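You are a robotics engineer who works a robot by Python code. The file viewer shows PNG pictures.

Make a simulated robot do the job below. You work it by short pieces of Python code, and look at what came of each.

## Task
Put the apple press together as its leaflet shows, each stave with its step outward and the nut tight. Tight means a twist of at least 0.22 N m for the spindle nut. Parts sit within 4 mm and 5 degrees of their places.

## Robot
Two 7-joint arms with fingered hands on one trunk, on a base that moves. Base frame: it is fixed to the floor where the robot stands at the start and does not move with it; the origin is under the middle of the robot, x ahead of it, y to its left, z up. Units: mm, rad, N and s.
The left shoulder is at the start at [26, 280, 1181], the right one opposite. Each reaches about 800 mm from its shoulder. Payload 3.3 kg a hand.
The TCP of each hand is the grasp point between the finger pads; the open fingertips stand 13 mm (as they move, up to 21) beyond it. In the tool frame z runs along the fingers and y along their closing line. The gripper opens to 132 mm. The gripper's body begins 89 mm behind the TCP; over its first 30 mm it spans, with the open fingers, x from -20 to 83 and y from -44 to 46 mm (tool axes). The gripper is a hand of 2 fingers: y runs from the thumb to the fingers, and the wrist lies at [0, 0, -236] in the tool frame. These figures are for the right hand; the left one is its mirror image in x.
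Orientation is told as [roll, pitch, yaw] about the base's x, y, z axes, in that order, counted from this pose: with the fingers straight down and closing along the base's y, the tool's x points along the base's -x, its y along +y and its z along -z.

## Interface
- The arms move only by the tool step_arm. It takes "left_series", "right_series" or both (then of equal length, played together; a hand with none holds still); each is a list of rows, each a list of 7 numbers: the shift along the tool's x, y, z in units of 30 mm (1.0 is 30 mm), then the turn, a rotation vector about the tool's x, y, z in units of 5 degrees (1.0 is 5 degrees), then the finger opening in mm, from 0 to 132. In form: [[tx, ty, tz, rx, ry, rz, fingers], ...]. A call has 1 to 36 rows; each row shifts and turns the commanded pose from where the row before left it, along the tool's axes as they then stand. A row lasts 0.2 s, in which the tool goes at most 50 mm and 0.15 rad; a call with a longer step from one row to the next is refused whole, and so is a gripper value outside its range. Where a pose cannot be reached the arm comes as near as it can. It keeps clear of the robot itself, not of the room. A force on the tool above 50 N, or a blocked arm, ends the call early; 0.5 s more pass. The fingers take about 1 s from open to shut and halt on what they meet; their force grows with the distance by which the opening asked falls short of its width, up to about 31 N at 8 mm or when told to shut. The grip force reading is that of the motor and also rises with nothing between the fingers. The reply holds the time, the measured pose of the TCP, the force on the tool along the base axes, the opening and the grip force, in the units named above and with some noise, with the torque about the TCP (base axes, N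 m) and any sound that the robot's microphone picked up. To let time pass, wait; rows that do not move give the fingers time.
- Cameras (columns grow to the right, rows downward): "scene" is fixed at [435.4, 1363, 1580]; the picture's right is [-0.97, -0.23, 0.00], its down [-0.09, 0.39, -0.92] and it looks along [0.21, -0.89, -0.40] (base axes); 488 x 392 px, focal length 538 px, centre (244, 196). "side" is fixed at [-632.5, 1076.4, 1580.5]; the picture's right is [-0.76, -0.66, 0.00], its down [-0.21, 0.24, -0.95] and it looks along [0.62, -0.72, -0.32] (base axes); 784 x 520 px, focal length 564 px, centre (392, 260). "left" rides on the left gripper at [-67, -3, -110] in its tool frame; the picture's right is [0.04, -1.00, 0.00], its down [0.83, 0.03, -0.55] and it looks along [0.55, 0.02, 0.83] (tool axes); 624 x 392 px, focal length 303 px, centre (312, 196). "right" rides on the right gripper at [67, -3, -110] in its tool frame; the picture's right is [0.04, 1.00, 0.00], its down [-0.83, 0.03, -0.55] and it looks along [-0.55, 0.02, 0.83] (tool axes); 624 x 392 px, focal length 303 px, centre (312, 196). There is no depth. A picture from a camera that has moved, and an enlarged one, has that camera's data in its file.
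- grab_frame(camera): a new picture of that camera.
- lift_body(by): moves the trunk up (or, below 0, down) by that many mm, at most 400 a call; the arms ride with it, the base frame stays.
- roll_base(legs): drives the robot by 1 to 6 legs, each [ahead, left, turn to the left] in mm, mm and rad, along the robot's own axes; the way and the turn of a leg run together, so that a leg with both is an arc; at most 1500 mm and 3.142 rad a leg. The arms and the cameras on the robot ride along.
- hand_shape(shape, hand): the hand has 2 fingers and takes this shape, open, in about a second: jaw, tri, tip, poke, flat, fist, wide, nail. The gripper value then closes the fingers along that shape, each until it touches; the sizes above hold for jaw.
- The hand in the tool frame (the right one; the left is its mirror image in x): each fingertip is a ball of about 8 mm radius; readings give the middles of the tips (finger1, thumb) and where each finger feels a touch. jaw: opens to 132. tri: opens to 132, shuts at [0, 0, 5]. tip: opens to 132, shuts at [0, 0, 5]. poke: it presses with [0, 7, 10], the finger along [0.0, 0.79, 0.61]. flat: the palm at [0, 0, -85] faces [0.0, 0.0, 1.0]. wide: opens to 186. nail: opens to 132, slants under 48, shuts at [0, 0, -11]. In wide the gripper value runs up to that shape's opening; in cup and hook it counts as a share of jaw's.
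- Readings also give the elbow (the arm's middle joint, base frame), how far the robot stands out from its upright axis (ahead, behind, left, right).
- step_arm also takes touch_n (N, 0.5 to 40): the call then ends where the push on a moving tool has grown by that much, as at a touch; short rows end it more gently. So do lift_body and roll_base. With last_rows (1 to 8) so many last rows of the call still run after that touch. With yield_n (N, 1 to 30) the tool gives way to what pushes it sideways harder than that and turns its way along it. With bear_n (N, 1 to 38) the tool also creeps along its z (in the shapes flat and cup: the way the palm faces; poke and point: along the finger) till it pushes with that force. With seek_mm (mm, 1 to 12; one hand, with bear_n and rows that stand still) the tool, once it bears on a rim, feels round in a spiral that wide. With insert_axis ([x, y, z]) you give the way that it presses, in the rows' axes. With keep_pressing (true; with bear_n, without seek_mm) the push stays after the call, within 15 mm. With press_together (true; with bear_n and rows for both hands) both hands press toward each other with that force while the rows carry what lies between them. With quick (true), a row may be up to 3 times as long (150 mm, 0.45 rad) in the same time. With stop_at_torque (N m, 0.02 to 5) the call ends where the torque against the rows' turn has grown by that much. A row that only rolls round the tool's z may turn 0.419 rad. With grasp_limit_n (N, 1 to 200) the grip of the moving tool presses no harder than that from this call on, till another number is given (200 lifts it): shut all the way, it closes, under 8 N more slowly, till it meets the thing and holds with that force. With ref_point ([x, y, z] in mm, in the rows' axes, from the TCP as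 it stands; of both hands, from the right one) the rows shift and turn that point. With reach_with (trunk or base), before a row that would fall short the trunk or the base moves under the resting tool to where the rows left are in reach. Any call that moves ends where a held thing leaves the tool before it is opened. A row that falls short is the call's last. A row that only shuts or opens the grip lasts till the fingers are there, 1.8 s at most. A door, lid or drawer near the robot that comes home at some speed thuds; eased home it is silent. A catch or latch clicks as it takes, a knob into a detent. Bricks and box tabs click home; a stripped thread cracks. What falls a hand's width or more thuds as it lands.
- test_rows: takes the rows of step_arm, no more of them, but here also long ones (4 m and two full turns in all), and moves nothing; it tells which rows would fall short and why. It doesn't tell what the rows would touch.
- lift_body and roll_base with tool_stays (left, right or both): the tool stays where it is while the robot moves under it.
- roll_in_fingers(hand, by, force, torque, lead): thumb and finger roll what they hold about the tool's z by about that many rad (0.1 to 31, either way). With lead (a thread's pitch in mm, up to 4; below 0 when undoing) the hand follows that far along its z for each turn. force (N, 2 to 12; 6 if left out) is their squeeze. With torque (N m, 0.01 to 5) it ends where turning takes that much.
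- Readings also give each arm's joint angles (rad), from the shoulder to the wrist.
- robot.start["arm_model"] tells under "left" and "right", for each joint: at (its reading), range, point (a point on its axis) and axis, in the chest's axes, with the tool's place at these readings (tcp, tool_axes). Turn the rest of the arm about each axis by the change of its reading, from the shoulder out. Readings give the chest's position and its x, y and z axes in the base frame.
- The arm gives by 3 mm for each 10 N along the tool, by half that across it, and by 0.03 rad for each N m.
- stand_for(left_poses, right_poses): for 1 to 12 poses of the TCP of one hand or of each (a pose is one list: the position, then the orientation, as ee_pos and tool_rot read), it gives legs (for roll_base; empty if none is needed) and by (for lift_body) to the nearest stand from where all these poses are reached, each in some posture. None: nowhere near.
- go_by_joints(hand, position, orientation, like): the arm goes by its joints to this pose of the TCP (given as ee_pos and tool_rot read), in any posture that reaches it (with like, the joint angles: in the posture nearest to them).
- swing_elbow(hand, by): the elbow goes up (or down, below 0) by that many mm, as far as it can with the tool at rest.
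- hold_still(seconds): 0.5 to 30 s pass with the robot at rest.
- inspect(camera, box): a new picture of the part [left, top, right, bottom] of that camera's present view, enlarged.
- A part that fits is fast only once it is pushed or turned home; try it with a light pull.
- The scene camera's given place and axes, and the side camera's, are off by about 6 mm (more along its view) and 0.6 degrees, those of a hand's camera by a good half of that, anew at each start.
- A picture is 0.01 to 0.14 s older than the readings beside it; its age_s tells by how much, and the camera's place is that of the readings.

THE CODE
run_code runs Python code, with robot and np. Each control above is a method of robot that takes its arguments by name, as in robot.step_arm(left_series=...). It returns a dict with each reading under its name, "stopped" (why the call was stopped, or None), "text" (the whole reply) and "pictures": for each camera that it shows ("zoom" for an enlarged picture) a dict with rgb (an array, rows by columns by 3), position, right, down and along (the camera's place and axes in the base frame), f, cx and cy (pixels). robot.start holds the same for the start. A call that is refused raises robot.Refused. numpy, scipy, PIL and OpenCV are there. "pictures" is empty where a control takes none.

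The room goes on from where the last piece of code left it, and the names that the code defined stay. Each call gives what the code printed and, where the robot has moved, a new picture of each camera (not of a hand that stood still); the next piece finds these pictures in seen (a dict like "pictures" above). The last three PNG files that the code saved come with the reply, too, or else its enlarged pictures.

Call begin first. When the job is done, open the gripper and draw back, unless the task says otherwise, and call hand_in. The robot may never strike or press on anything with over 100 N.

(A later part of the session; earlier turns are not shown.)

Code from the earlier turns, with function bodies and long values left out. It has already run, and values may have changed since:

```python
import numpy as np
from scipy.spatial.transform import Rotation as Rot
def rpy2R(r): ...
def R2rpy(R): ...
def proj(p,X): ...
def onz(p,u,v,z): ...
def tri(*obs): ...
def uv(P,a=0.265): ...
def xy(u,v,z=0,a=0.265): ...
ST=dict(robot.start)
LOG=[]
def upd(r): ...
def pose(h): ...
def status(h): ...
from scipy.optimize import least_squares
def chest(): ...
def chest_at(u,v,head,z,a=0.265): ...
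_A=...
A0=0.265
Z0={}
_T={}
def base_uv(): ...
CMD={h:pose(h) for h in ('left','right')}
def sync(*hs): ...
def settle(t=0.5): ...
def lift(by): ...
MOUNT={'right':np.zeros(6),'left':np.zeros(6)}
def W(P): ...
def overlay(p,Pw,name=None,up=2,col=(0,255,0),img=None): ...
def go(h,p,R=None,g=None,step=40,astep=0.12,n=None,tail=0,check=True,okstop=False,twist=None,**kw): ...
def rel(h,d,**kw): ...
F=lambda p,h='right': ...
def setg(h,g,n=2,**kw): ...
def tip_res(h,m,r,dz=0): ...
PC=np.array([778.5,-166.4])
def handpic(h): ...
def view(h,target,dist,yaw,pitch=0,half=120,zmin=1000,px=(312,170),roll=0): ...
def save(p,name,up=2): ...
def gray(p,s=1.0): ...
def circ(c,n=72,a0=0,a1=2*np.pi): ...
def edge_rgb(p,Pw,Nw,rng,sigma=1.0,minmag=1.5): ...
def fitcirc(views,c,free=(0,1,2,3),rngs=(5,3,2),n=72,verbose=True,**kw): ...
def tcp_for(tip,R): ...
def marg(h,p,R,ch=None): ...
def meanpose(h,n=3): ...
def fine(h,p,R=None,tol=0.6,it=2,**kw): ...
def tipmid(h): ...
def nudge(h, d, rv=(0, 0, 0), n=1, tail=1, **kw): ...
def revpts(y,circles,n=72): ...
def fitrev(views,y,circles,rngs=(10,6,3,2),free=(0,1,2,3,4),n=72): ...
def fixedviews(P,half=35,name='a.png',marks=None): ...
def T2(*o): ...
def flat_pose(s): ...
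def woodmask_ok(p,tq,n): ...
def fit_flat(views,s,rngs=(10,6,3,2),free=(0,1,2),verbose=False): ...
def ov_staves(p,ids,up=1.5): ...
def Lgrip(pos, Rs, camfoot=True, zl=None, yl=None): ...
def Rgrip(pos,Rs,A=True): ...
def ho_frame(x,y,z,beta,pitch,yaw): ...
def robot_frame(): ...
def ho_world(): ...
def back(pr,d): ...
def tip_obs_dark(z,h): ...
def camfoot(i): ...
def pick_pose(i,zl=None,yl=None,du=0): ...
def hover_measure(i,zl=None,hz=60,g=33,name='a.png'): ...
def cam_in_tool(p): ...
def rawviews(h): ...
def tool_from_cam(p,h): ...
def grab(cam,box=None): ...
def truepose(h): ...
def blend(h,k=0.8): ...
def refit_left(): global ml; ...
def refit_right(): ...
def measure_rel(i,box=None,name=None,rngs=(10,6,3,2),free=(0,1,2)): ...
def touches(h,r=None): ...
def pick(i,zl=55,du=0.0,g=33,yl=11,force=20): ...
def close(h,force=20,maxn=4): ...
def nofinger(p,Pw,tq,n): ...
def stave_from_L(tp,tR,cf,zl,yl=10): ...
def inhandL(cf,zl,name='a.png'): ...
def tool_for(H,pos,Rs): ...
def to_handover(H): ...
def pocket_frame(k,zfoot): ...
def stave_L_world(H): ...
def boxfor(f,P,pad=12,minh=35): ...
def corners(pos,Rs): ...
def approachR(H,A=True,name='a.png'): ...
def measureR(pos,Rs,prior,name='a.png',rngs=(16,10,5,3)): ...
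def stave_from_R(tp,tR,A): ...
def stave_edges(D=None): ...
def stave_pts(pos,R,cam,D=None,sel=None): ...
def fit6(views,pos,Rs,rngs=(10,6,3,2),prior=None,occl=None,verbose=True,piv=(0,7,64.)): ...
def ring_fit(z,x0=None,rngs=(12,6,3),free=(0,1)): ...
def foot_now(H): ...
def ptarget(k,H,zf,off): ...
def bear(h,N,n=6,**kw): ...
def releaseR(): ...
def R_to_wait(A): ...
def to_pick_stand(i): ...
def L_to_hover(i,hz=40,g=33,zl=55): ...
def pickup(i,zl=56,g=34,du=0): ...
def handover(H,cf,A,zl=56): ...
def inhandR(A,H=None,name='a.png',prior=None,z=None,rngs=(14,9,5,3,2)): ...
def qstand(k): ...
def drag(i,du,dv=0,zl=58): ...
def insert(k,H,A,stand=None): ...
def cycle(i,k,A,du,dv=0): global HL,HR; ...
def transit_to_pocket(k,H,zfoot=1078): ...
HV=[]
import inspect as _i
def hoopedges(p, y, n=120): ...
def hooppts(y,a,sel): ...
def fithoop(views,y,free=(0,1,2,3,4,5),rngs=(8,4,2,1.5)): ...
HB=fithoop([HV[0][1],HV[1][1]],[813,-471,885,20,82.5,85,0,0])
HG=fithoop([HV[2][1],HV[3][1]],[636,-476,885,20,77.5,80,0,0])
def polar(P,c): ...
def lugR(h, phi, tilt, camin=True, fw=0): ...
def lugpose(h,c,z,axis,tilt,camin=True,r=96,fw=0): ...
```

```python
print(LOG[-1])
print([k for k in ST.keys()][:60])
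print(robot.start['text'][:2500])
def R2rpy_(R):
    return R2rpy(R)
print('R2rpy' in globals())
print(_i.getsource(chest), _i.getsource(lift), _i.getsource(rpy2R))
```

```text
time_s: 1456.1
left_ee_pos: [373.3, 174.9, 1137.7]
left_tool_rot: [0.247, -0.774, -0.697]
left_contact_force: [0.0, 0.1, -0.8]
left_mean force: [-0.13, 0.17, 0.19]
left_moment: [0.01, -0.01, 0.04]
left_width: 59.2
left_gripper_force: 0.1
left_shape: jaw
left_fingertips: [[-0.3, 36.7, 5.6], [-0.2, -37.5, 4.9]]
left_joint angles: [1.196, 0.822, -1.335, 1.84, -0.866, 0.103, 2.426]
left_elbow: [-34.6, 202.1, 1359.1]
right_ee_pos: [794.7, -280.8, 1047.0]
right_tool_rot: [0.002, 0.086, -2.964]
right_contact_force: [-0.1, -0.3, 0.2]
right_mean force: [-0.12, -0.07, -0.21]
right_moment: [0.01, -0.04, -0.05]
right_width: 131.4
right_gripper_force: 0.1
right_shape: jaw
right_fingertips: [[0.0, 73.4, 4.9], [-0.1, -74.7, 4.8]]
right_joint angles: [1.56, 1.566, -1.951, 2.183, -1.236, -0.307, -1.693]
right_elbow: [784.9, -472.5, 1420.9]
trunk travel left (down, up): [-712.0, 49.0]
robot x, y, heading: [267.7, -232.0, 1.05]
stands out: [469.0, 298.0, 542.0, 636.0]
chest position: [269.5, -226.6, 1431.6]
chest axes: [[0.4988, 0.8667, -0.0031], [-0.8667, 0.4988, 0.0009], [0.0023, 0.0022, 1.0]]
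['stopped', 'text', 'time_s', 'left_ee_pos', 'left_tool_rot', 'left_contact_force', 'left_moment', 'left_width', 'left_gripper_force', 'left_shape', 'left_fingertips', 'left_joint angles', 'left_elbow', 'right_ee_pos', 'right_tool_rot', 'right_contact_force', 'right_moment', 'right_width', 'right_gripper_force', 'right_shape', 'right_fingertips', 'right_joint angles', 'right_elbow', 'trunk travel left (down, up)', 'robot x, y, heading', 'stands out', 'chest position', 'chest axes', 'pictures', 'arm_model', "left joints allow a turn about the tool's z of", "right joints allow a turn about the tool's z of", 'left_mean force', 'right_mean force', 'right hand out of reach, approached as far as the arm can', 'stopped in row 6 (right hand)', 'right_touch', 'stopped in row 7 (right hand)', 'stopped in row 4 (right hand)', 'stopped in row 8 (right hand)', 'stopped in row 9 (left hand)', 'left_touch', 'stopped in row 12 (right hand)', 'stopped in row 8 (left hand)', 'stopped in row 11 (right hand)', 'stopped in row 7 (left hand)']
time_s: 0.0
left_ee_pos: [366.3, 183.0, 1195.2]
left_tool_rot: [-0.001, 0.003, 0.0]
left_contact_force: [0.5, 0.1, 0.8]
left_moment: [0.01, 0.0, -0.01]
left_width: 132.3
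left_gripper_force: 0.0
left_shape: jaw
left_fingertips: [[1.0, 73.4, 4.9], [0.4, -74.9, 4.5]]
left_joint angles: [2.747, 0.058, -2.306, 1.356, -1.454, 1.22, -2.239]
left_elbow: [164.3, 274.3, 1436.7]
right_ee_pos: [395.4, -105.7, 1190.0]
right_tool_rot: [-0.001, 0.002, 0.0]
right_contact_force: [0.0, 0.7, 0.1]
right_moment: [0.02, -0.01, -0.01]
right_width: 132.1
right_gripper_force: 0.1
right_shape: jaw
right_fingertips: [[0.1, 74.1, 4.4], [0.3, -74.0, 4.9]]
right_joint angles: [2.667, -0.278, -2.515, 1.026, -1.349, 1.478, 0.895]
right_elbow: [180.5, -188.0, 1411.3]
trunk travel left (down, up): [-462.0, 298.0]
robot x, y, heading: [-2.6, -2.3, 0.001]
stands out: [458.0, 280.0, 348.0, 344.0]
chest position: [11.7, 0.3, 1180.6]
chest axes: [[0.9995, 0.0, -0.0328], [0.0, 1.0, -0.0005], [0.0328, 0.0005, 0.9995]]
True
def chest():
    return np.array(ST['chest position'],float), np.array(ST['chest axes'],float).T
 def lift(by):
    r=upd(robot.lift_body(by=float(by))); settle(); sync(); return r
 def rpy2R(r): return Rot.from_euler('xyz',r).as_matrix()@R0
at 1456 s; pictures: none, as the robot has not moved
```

```python
s1=grab('scene'); s2=grab('side')
save(s1,'s1.png',3); save(s2,'s2.png',2)
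so=np.array([eval([l for l in t.split('\n') if l.startswith('stands out')][0].split(':')[1]) for t in LOG if 'stands out' in t])
print(so.min(0))
cz=np.array([[eval([l for l in t.split('\n') if l.startswith(k)][0].split(':')[1]) for k in ('chest position','robot x, y, heading')] for t in LOG if 'chest position' in t and 'robot x, y' in t])
rel_=np.c_[(cz[:,0,0]-cz[:,1,0])*np.cos(cz[:,1,2])+(cz[:,0,1]-cz[:,1,1])*np.sin(cz[:,1,2]),cz[:,0,2]]
for z in range(1100,1500,50):
    m=(rel_[:,1]>=z)&(rel_[:,1]<z+50)
    if m.any(): print(z,m.sum(),rel_[m,0].mean().round(1))
```

```text
[416. 280. 339. 342.]
1150 1 13.2
1250 5 6.7
1400 908 4.7
at 1456 s; pictures: s1.png, s2.png
```

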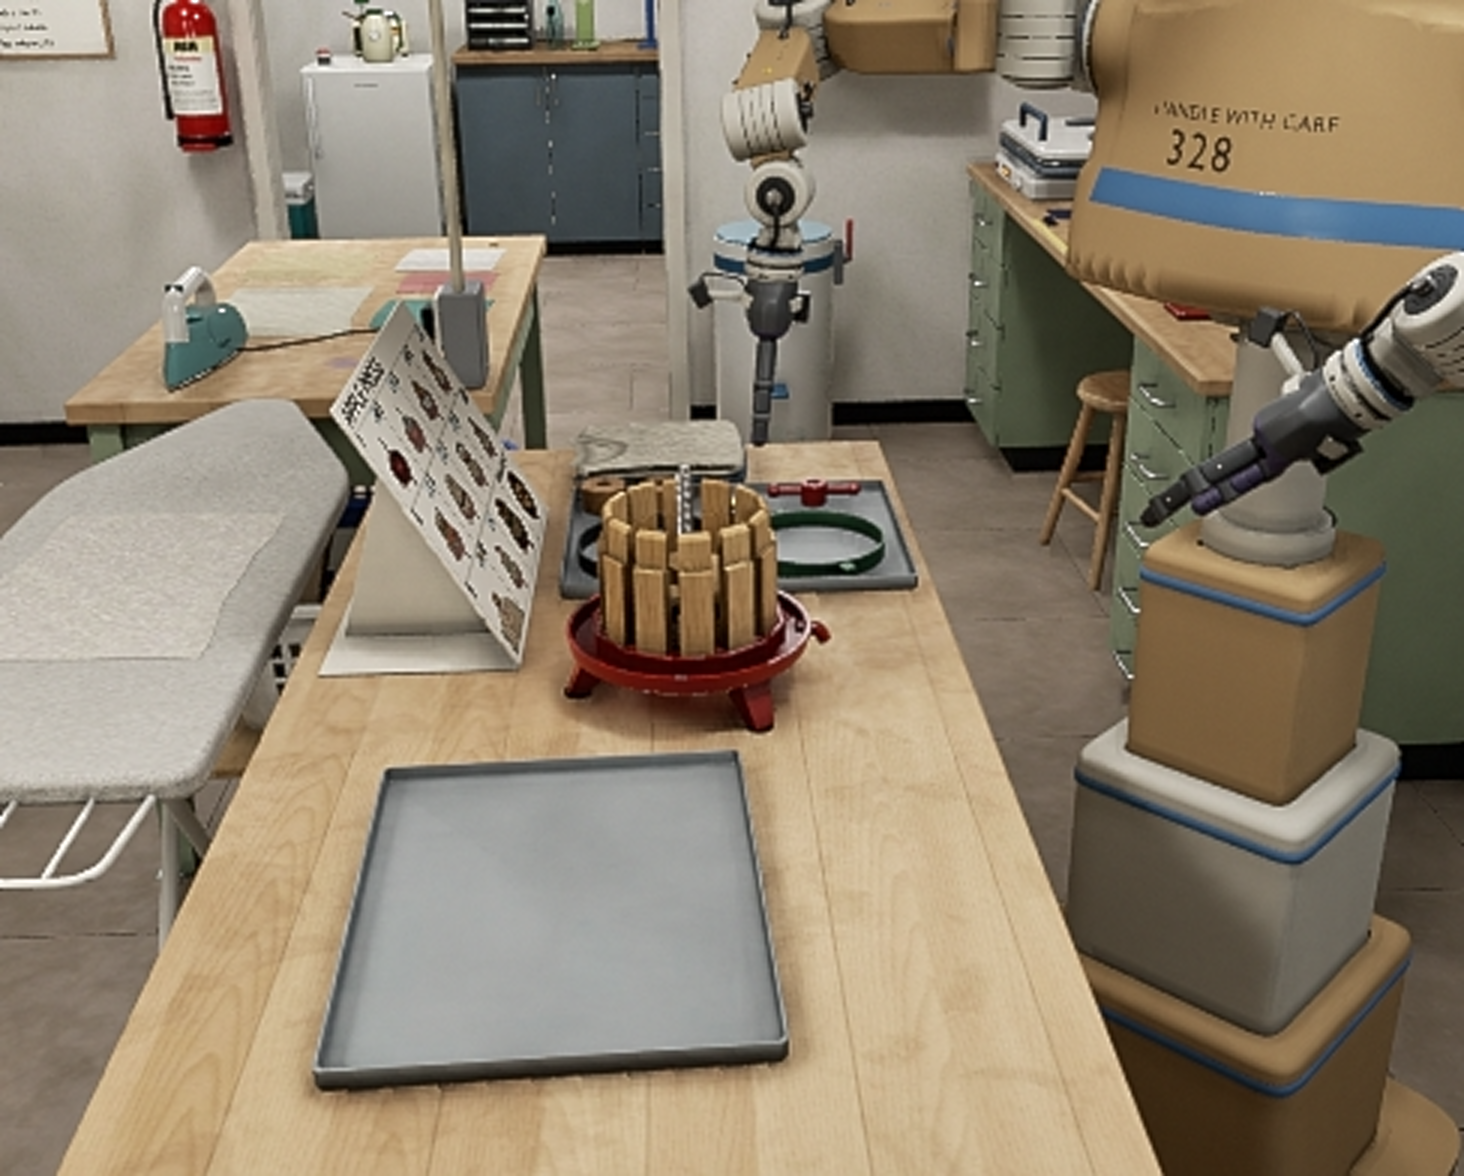

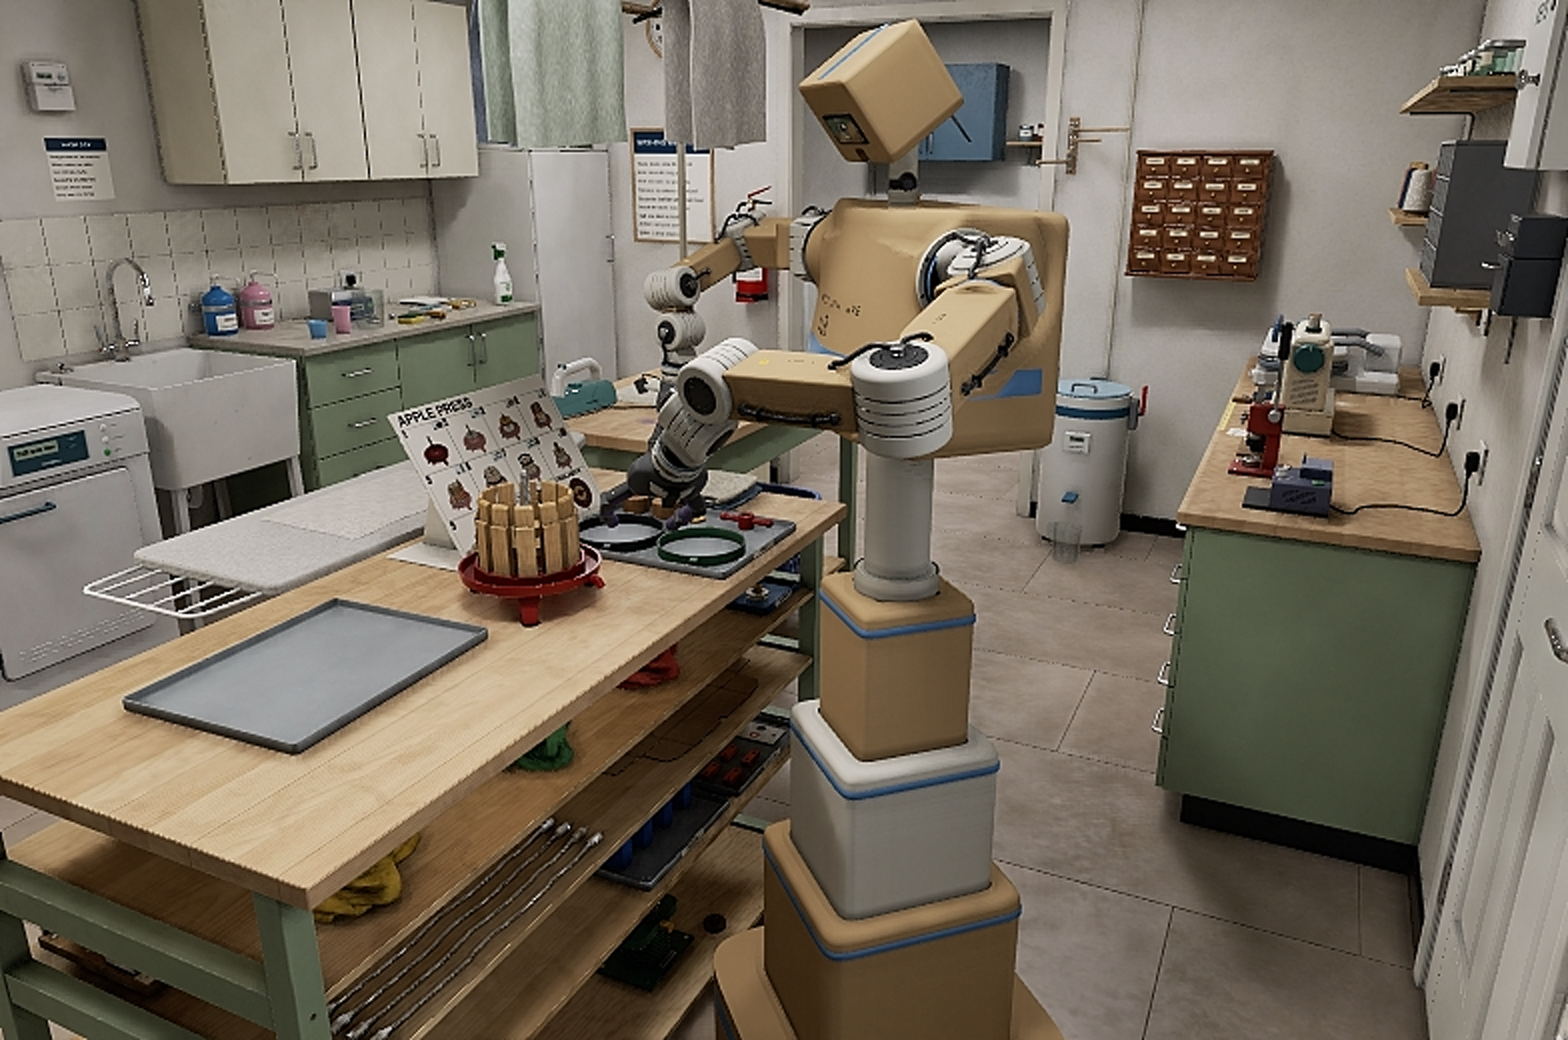

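```python
def both(c,z,ax,ub,vb,hd,cz,tilt,fw=0,camin=True,r=96):
    ch=chest_at(ub,vb,A0+np.radians(hd),cz); o=[]
    for h in ('left','right'):
        m,q=marg(h,*lugpose(h,c,z,ax,tilt,camin,r,fw),ch); o.append((-1 if m is None else float(m),q))
    return o
# check sign of fw
for h in ('left','right'): print(h,uv(lugR(h,90 if h=='left' else 270,30,True,15)[:,2]))
import itertools
def search(c,z,ax,tilts,fws,ub=245,czs=(1100,1150,1200,1250,1300,1350,1400,1450),dvs=(-100,-70,-40,-20,0,30)):
    for tilt in tilts:
        for fw in fws:
            res=[]
            for dv,cz in itertools.product(dvs,czs):
                o=both(c,z,ax,ub,c[1]+dv,0,cz,tilt,fw); res.append((min(o[0][0],o[1][0]),dv,cz,o[0][0],o[1][0]))
            res.sort(reverse=True); print('tilt',tilt,'fw',fw,res[:3])
print('press low'); search(PC,957,95.4,(30,45),(0,10))
print('press high'); search(PC,1115,95.4,(30,45),(0,10))
print('black as is'); search((813,-473),897,110,(15,30,45),(0,10,20))
print('black turned'); search((808,-483),897,92,(30,45),(0,10))
```

```text
left [ 0.22 -0.5  -0.84]
right [ 0.22  0.5  -0.84]
press low
tilt 30 fw 0 [(0.3, 30, 1300, 0.54, 0.3), (0.3, 30, 1250, 0.58, 0.3), (0.29, 30, 1200, 0.59, 0.29)]
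tilt 30 fw 10 [(0.64, 30, 1300, 0.69, 0.64), (0.63, 30, 1250, 0.67, 0.63), (0.63, 0, 1250, 0.67, 0.63)]
tilt 45 fw 0 [(0.47, -20, 1150, 0.7, 0.47), (0.47, -40, 1150, 0.67, 0.47), (0.46, -20, 1200, 0.71, 0.46)]
tilt 45 fw 10 [(0.72, 0, 1250, 0.83, 0.72), (0.71, 30, 1250, 0.83, 0.71), (0.71, 0, 1200, 0.79, 0.71)]
press high
tilt 30 fw 0 [(0.31, 30, 1450, 0.55, 0.31), (0.3, 30, 1400, 0.58, 0.3), (0.28, 30, 1350, 0.59, 0.28)]
tilt 30 fw 10 [(0.63, 30, 1450, 0.7, 0.63), (0.63, 0, 1400, 0.67, 0.63), (0.62, 30, 1400, 0.67, 0.62)]
tilt 45 fw 0 [(0.47, -20, 1350, 0.71, 0.47), (0.47, -20, 1300, 0.69, 0.47), (0.47, -40, 1300, 0.67, 0.47)]
tilt 45 fw 10 [(0.71, 30, 1400, 0.83, 0.71), (0.71, 0, 1400, 0.82, 0.71), (0.71, 0, 1350, 0.79, 0.71)]
black as is
tilt 15 fw 0 [(-1, 30, 1450, -1, -1), (-1, 30, 1400, -1, -1), (-1, 30, 1350, 0.1, -1)]
tilt 15 fw 10 [(-1, 30, 1450, -1, -1), (-1, 30, 1400, 0.18, -1), (-1, 30, 1350, 0.29, -1)]
tilt 15 fw 20 [(0.42, 30, 1150, 0.44, 0.42), (0.4, 30, 1200, 0.45, 0.4), (0.38, 30, 1100, 0.43, 0.38)]
tilt 30 fw 0 [(-1, 30, 1450, -1, -1), (-1, 30, 1400, -1, -1), (-1, 30, 1350, 0.43, -1)]
tilt 30 fw 10 [(-1, 30, 1450, -1, -1), (-1, 30, 1400, 0.45, -1), (-1, 30, 1350, 0.58, -1)]
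tilt 30 fw 20 [(0.31, 30, 1100, 0.63, 0.31), (0.3, 30, 1150, 0.67, 0.3), (0.26, 0, 1150, 0.67, 0.26)]
tilt 45 fw 0 [(-1, 30, 1450, -1, -1), (-1, 30, 1400, -1, -1), (-1, 30, 1350, 0.62, -1)]
tilt 45 fw 10 [(-1, 30, 1450, -1, -1), (-1, 30, 1400, 0.57, -1), (-1, 30, 1350, 0.72, -1)]
tilt 45 fw 20 [(-1, 30, 1450, -1, -1), (-1, 30, 1400, 0.66, -1), (-1, 30, 1350, 0.78, -1)]
black turned
tilt 30 fw 0 [(0.28, 30, 1150, 0.28, 0.29), (0.26, 0, 1150, 0.32, 0.26), (0.25, 0, 1100, 0.28, 0.25)]
tilt 30 fw 10 [(0.58, 30, 1150, 0.58, 0.59), (0.58, 0, 1150, 0.63, 0.58), (0.56, 30, 1200, 0.56, 0.61)]
tilt 45 fw 0 [(0.36, -20, 1100, 0.56, 0.36), (0.35, 0, 1100, 0.57, 0.35), (0.35, -40, 1100, 0.52, 0.35)]
tilt 45 fw 10 [(0.68, 30, 1150, 0.73, 0.68), (0.68, 0, 1150, 0.75, 0.68), (0.67, 0, 1100, 0.73, 0.67)]
at 1456 s; pictures: none, as the robot has not moved
```

```python
P,e=tri((HV[0][1],972/2,659/2),(HV[1][1],64/2,645/2)); print(uv(P),e)
P,e=tri((HV[2][1],916/2,703/2),(HV[3][1],232/2,770/2)); print(uv(P),e)
for p,pts in ((HV[1][1],[(100,664),(250,718),(420,778)]),(HV[0][1],[(1000,620),(1100,425),(1230,170)]),(HV[2][1],[(100,637),(500,670),(880,700)]),(HV[3][1],[(50,20),(130,360),(215,710)])):
    print([uv(onz(p,a/2,b/2,896)).round(1)[:2] for a,b in pts])
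for camin in (True,False):
    for ax,c in ((110,(813.3,-473.3)),(92,(809,-475))):
        for tilt in (0,10):
            for cz in (1431,1350):
                p,R=lugpose('right',c,897,ax,tilt,camin,95); ch=chest(); ch=(np.r_[ch[0][:2],cz],ch[1])
                print(camin,ax,tilt,cz,marg('right',p,R,ch))
for camin in (True,False):
    for tilt in (25,35):
        print(camin,tilt,[ (m,None if q is None else q.round(2)) for m,q in both(PC,957,95.4,245,PC[1],0,1250,tilt,5,camin)])
```

```text
[ 909.92 -371.33  897.7 ] [0.4, 0.4]
[ 536.66 -372.09  896.84] [0.8, 0.8]
[array([ 901.4, -368.4]), array([ 865.1, -368. ]), array([ 822.7, -368. ])]
[array([ 892.6, -368.5]), array([ 815.9, -368.3]), array([ 749.2, -368.3])]
[array([ 764.8, -367.1]), array([ 655.1, -368.2]), array([ 545.9, -370. ])]
[array([ 717.1, -370.5]), array([ 648.2, -370.6]), array([ 555.8, -371.3])]
True 110 0 1431 (np.float64(0.68), array([ 0.52,  0.45,  0.91,  0.72,  0.67, -1.32, -1.2 ]))
True 110 0 1350 (np.float64(0.52), array([ 1.31,  1.29, -1.98,  1.04, -0.95,  0.24,  1.86]))
True 110 10 1431 (np.float64(0.54), array([ 0.46,  0.59,  1.05,  0.57,  0.  , -1.41, -0.7 ]))
True 110 10 1350 (np.float64(0.56), array([ 1.25,  1.27, -2.01,  0.84, -0.87,  0.56,  1.76]))
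True 92 0 1431 (np.float64(0.75), array([ 0.91,  1.22, -1.8 ,  1.  , -0.71,  0.22,  2.23]))
True 92 0 1350 (np.float64(0.52), array([ 1.25,  1.42, -1.88,  1.28, -0.95,  0.12,  2.22]))
True 92 10 1431 (np.float64(0.87), array([ 0.73,  1.25, -1.64,  0.91, -0.59,  0.42,  2.15]))
True 92 10 1350 (np.float64(0.67), array([ 1.15,  1.49, -1.85,  1.22, -0.79,  0.33,  2.16]))
False 110 0 1431 (np.float64(0.68), array([ 0.52,  0.46,  0.91,  0.72,  0.67, -1.32,  1.94]))
False 110 0 1350 (np.float64(0.52), array([ 1.31,  1.29, -1.98,  1.04, -0.95,  0.24, -1.29]))
False 110 10 1431 (np.float64(0.54), array([ 0.46,  0.59,  1.05,  0.57,  0.  , -1.41,  2.44]))
False 110 10 1350 (np.float64(0.56), array([ 1.25,  1.27, -2.01,  0.84, -0.87,  0.56, -1.38]))
False 92 0 1431 (np.float64(0.75), array([ 0.91,  1.22, -1.8 ,  1.  , -0.71,  0.22, -0.91]))
False 92 0 1350 (np.float64(0.52), array([ 1.25,  1.42, -1.88,  1.28, -0.95,  0.12, -0.92]))
False 92 10 1431 (np.float64(0.87), array([ 0.73,  1.25, -1.63,  0.91, -0.59,  0.43, -0.99]))
False 92 10 1350 (np.float64(0.67), array([ 1.15,  1.49, -1.85,  1.22, -0.79,  0.33, -0.99]))
True 25 [(0.59, array([ 1.7 ,  0.26, -1.95,  1.12, -0.87,  0.42,  2.66])), (0.47, array([ 1.67,  0.07, -2.07,  0.7 , -0.91,  0.73,  2.35]))]
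True 35 [(0.69, array([ 1.62,  0.39, -1.87,  1.17, -0.75,  0.44,  2.6 ])), (0.56, array([ 1.61,  0.16, -2.  ,  0.69, -0.83,  0.81,  2.29]))]
False 25 [(0.59, array([ 1.7 ,  0.26, -1.95,  1.12, -0.87,  0.41, -0.48])), (0.47, array([ 1.67,  0.07, -2.07,  0.7 , -0.91,  0.73, -0.79]))]
False 35 [(0.69, array([ 1.62,  0.39, -1.87,  1.18, -0.75,  0.44, -0.54])), (0.56, array([ 1.61,  0.16, -2.  ,  0.69, -0.83,  0.81, -0.85]))]
at 1456 s; pictures: none, as the robot has not moved
```

```python
HBc=np.array([813.4,-473.4])
p,R=lugpose('right',HBc,897,110,0,False,95)
go('right',p+[0,0,110],R,g=28); settle(); print(blend('right'))
go('right',p+[0,0,25],R); settle(); print(blend('right'))
go('right',p+[0,0,25],R); settle()
def lugbox(c,phi,r0,r1,z0,z1,w=6.2):
    a=np.radians(phi); er=np.array([np.cos(a),np.sin(a),0]); et=np.array([-np.sin(a),np.cos(a),0])
    return W(np.array([np.r_[c[:2],z]+er*r+et*s*w for z in (z0,z1) for r in (r0,r1) for s in (-1,1)]))
f=F(grab('right')); c=proj(f,p); z=F(grab('right',[c[0]-100,c[1]-63,c[0]+100,c[1]+63]))
overlay(z,np.vstack([lugbox(HBc,290,85.3,100.5,887,903),hooppts(HB,*hoopedges(z,HB))[0]]),'a.png'); status('right'); print(tipmid('right'),uv(p))
```

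```text
[-1.36 -0.09  0.98]
[ 0.11 -0.33  1.75]
right pos [ 961.9 -320.4  927.4] rot [0.0, -0.002, 2.182] F [-0.5, -0.6, -0.3] M [-0.02, 0.02, -0.01] w 28.3 gf 0.1 q [ 1.11  1.15 -2.03  0.87 -0.73  0.36 -1.2 ]
[ 844.4  -561.14  922.4 ] [ 845.89 -562.67  902.  ]
at 1463 s; pictures: scene, right, side, a.png
```

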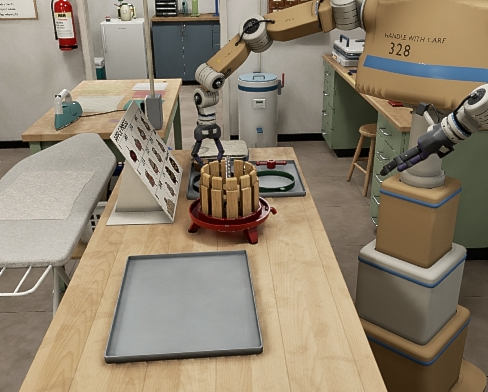

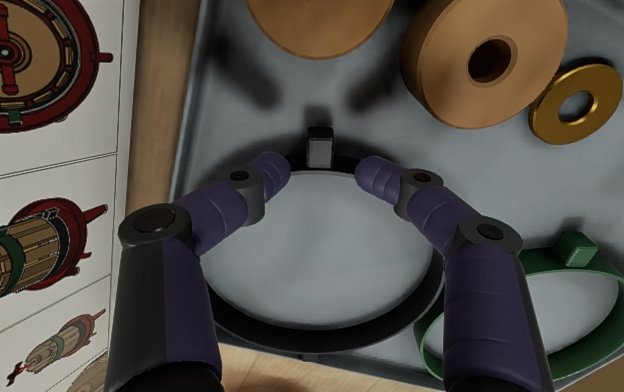

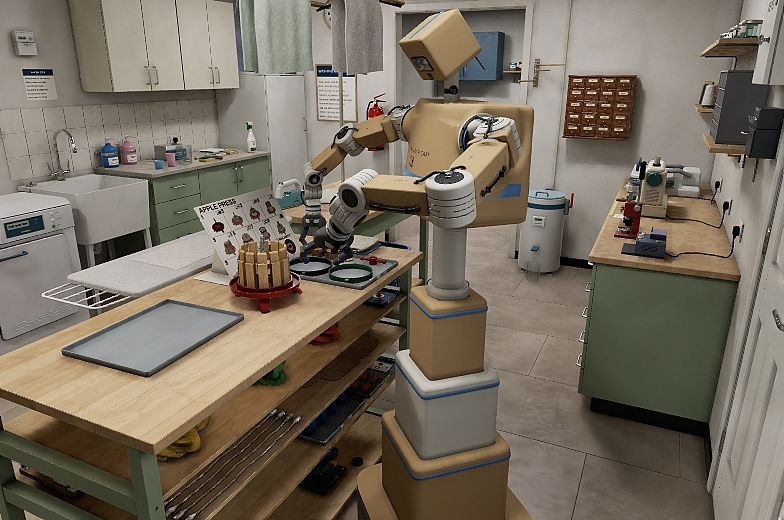

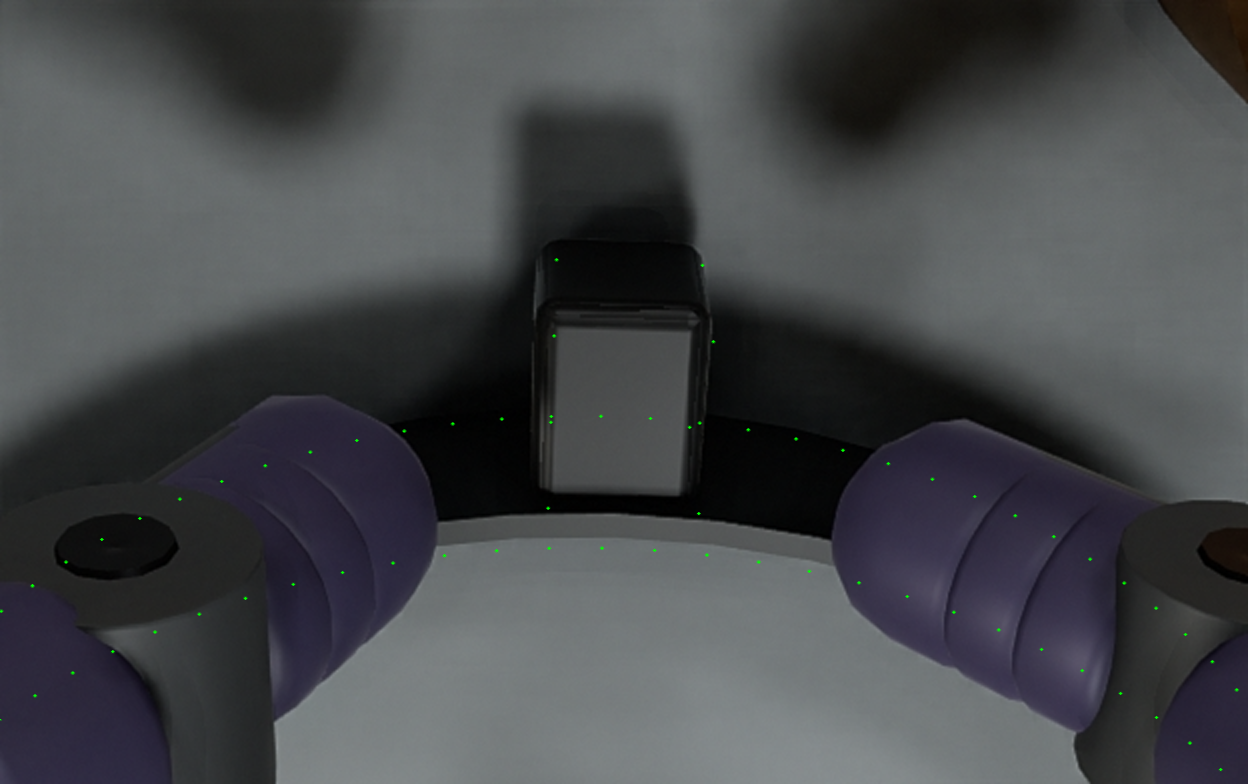

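```python
p,R=lugpose('right',HBc,896,110,0,False,95.5)
r=go('right',p,R,step=8,touch_n=4); print(r['stopped'],tipmid('right'))
close('right',18)
c1=np.array([810,-479.]); 
for c,ax in [((811,-477.5),108),((809.5,-479),102),((809,-479.5),96),((809,-480),91)]:
    p,R=lugpose('right',c,896.3,ax,0,False,95.5); r=go('right',p,R,step=3,astep=0.03,check=False,touch_n=8); print(ax,r['stopped'],ST['right_contact_force'],ST['right_moment'],ST['right_width'])
    if r['stopped']: break
settle(); status('right'); print(tipmid('right'))
```

```text
None [ 846.51 -562.54  893.  ]
right closed w 10.9 gf 18.2 ['right_touch: [[-0.2, 5.4, 4.7], [0.3, -7.7, 3.3]]'] F [0.0, -0.4, -0.2]
108 None [0.0, 0.3, 0.3] [0.06, 0.01, 0.0] 10.9
102 None [0.6, -0.4, -0.8] [-0.04, 0.01, 0.02] 10.9
96 None [0.0, 0.6, 0.0] [-0.04, 0.02, 0.07] 10.9
91 None [-0.4, 0.3, 0.6] [0.0, -0.02, 0.07] 11.0
right pos [ 931.4 -341.8  897.8] rot [0.004, -0.002, 1.85] F [-0.5, -0.6, -0.4] M [-0.02, 0.03, 0.04] w 11.0 gf 17.3 q [ 0.98  1.22 -1.95  1.02 -0.64  0.26 -0.83]
[ 809.35 -573.8   892.8 ]
at 1471 s; pictures: scene, right, side
```

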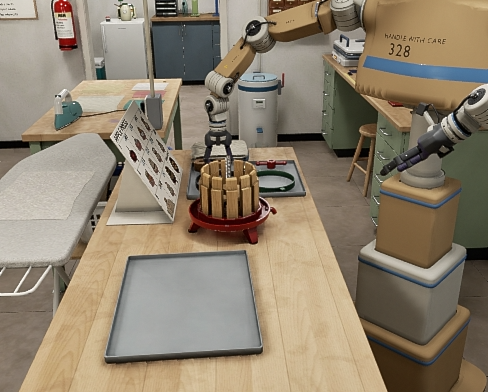

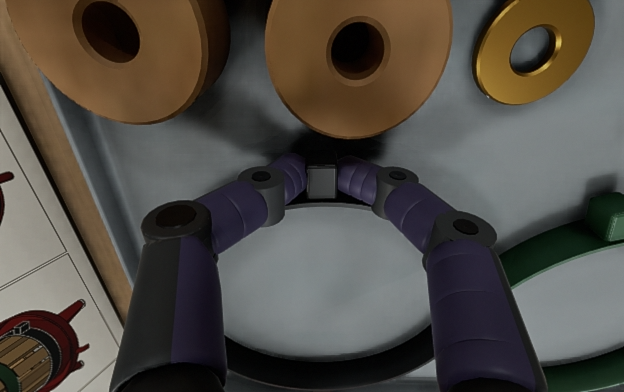

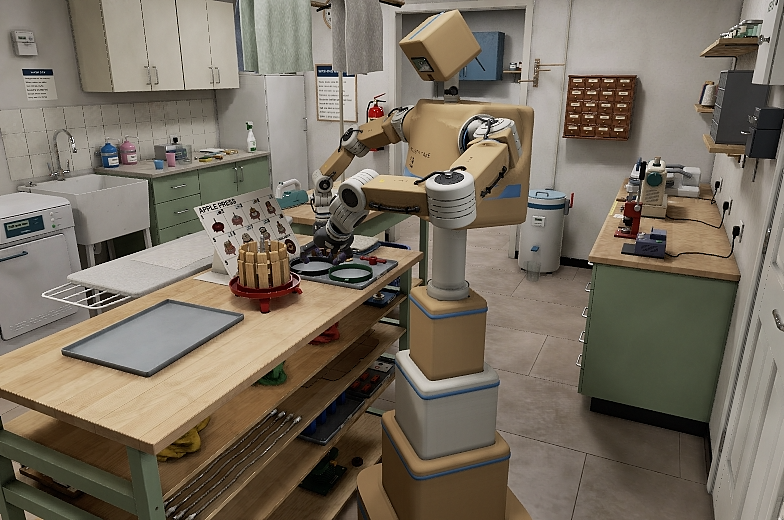

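```python
print('true',uv(truepose('right')[0]),'cmd',uv(CMD['right'][0]),'read',uv(pose('right')[0]))
setg('right',28,3); rel('right',[0,0,40],step=15); rel('right',[0,0,110]); settle()
print('true',uv(truepose('right')[0]),'cmd',uv(CMD['right'][0]),'read',uv(pose('right')[0]))
setg('right',132,5)
vB=view('right',xy(809,-480,895),290,95,-22,half=130)
HB=fithoop([vB[1],vB[0]],[809,-480,885.6,18,82.6,85.4,0,0],free=(0,1))
overlay(vB[1],np.vstack([lugbox(HB,271,85.3,101,887,902),lugbox(HB,91,85.3,101,887,902),hooppts(HB,*hoopedges(vB[1],HB))[0]]),'a.png')
```

```text
true [ 810.5  -574.07  899.33] cmd [ 810.67 -575.49  901.3 ] read [ 809.37 -573.81  897.8 ]
true [ 809.38 -575.67 1049.82] cmd [ 810.67 -575.49 1051.3 ] read [ 808.64 -574.96 1050.5 ]
hoop [ 803.61 -480.55  885.6    18.     82.6    85.4 ] [0. 0.] 353 0.25
at 1480 s; pictures: scene, right, side, a.png
```

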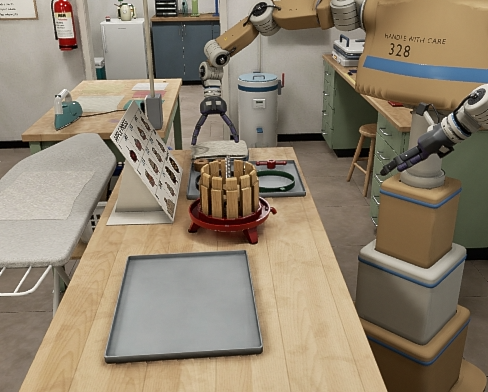

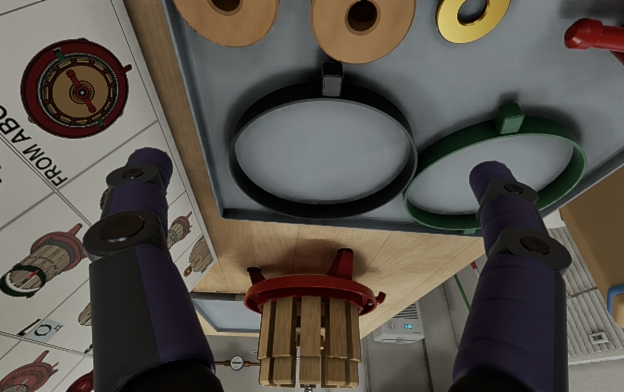

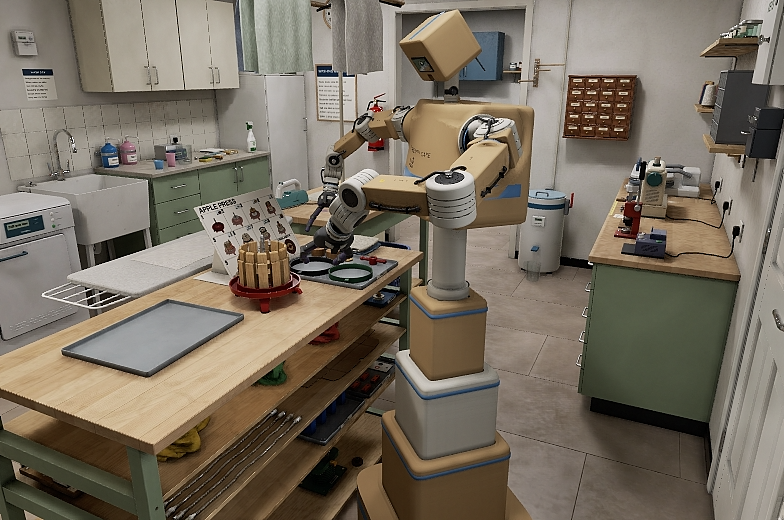

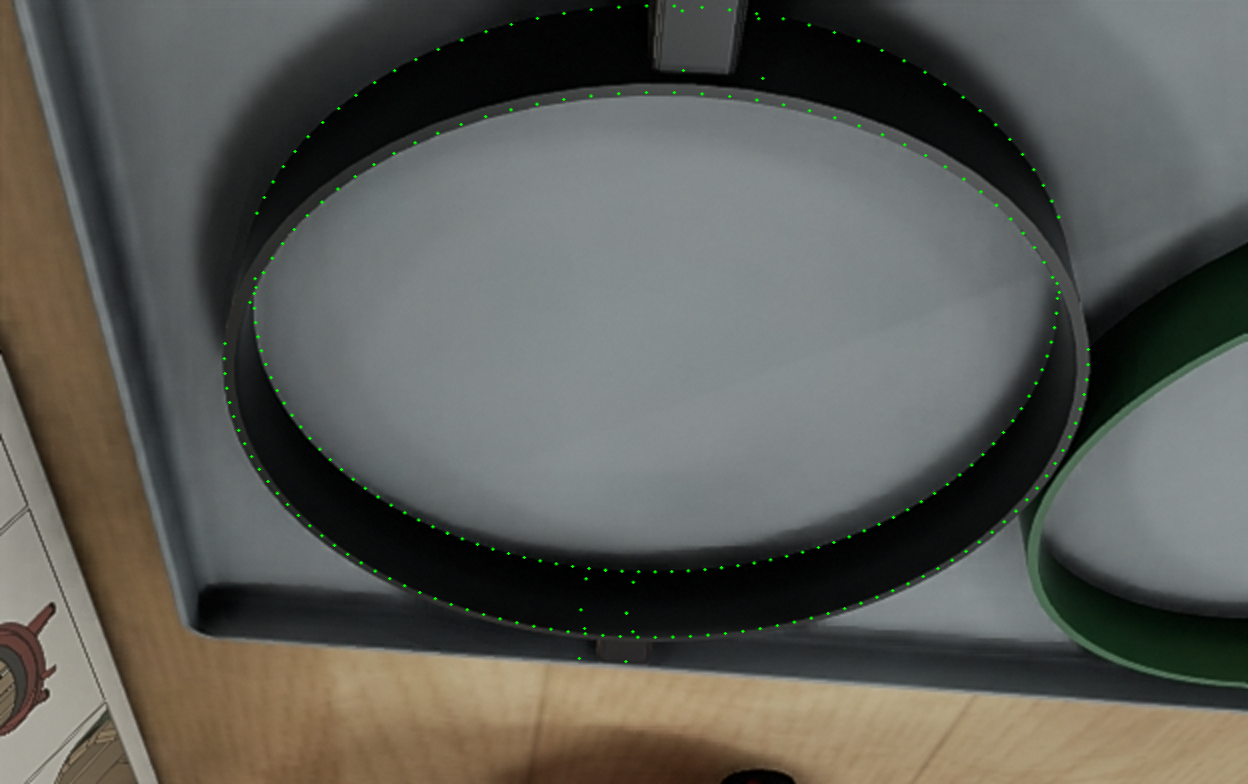

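```python
print(uv(pose('right')[0]),uv(pose('left')[0]))
Rr=lugR('right',274,20,False)
go('right',xy(740,-520,1130),Rr,g=30); status('right')
r=upd(robot.roll_base(legs=[[0,0,float(A0-ST['robot x, y, heading'][2])]],tool_stays='right')); settle(); sync(); print(base_uv(),r['stopped'])
status('right'); status('left'); print(uv(pose('right')[0]),uv(pose('left')[0]),ST['stands out'])
```

```text
[ 820.18 -598.09 1001.1 ] [ 406.12   70.8  1137.8 ]
right pos [ 849.8 -305.3 1130.5] rot [0.0, -0.353, 1.904] F [0.0, -0.3, 0.0] M [0.0, -0.01, -0.01] w 46.1 gf 0.1 q [ 1.43  1.88 -1.52  1.84 -1.25  0.29 -0.86]
(np.float64(194.22131542402957), np.float64(-291.5454863909912), np.float64(-0.2864788975654119)) None
right pos [ 851.5 -304.8 1131. ] rot [0.006, -0.35, 1.905] F [-0.2, -0.4, 0.2] M [0.0, 0.01, 0.03] w 31.7 gf 0.1 q [ 1.65  0.09 -2.43  0.41 -0.95  1.11 -0.98]
left pos [ 627.4  -18.  1138.1] rot [0.246, -0.777, -1.482] F [0.4, 1.5, -1.4] M [-0.04, 0.02, -0.03] w 59.2 gf 0.1 q [ 1.2   0.83 -1.33  1.85 -0.87  0.1   2.44]
[ 741.95 -517.18 1131.  ] [ 600.78 -181.69 1138.1 ] [614.0, 283.0, 545.0, 362.0]
at 1489 s; pictures: scene, right, left, side
```

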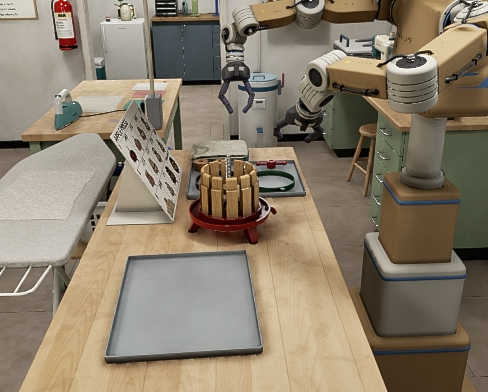

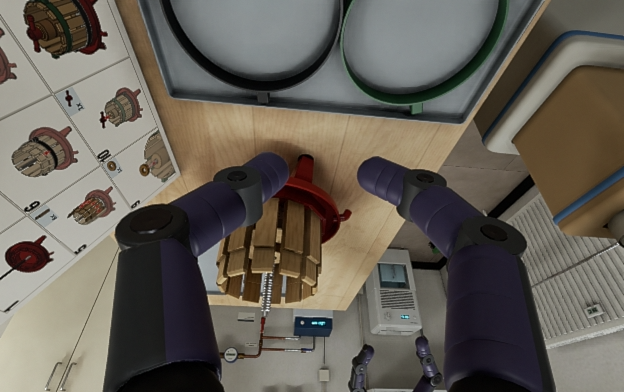

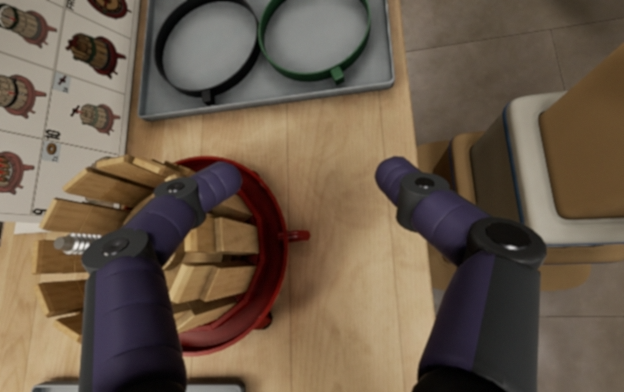

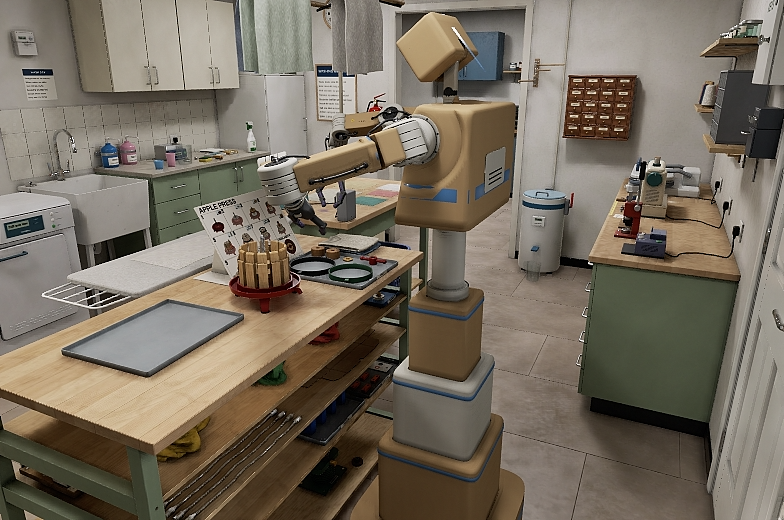

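```python
b1=F(grab('left'),'left')
rel('left',[-150,90,-20]); settle(); b2=F(grab('left'),'left'); print(uv(np.array(b1['position'])),uv(np.array(b2['position'])))
bu,bv,_=base_uv()
pts=[xy(bu+a,bv+b,z) for z in (200,) for a in np.linspace(-280,280,15) for b in (-240,240)]+[xy(bu+a,bv+b,200) for a in (-280,280) for b in np.linspace(-240,240,13)]
overlay(b1,np.array(pts),'a.png'); overlay(b2,np.array(pts),'b.png')
```

```text
[ 576.7  -150.25 1260.42] [ 426.02  -59.1  1240.62]
at 1491 s; pictures: scene, left, side, a.png, b.png
```

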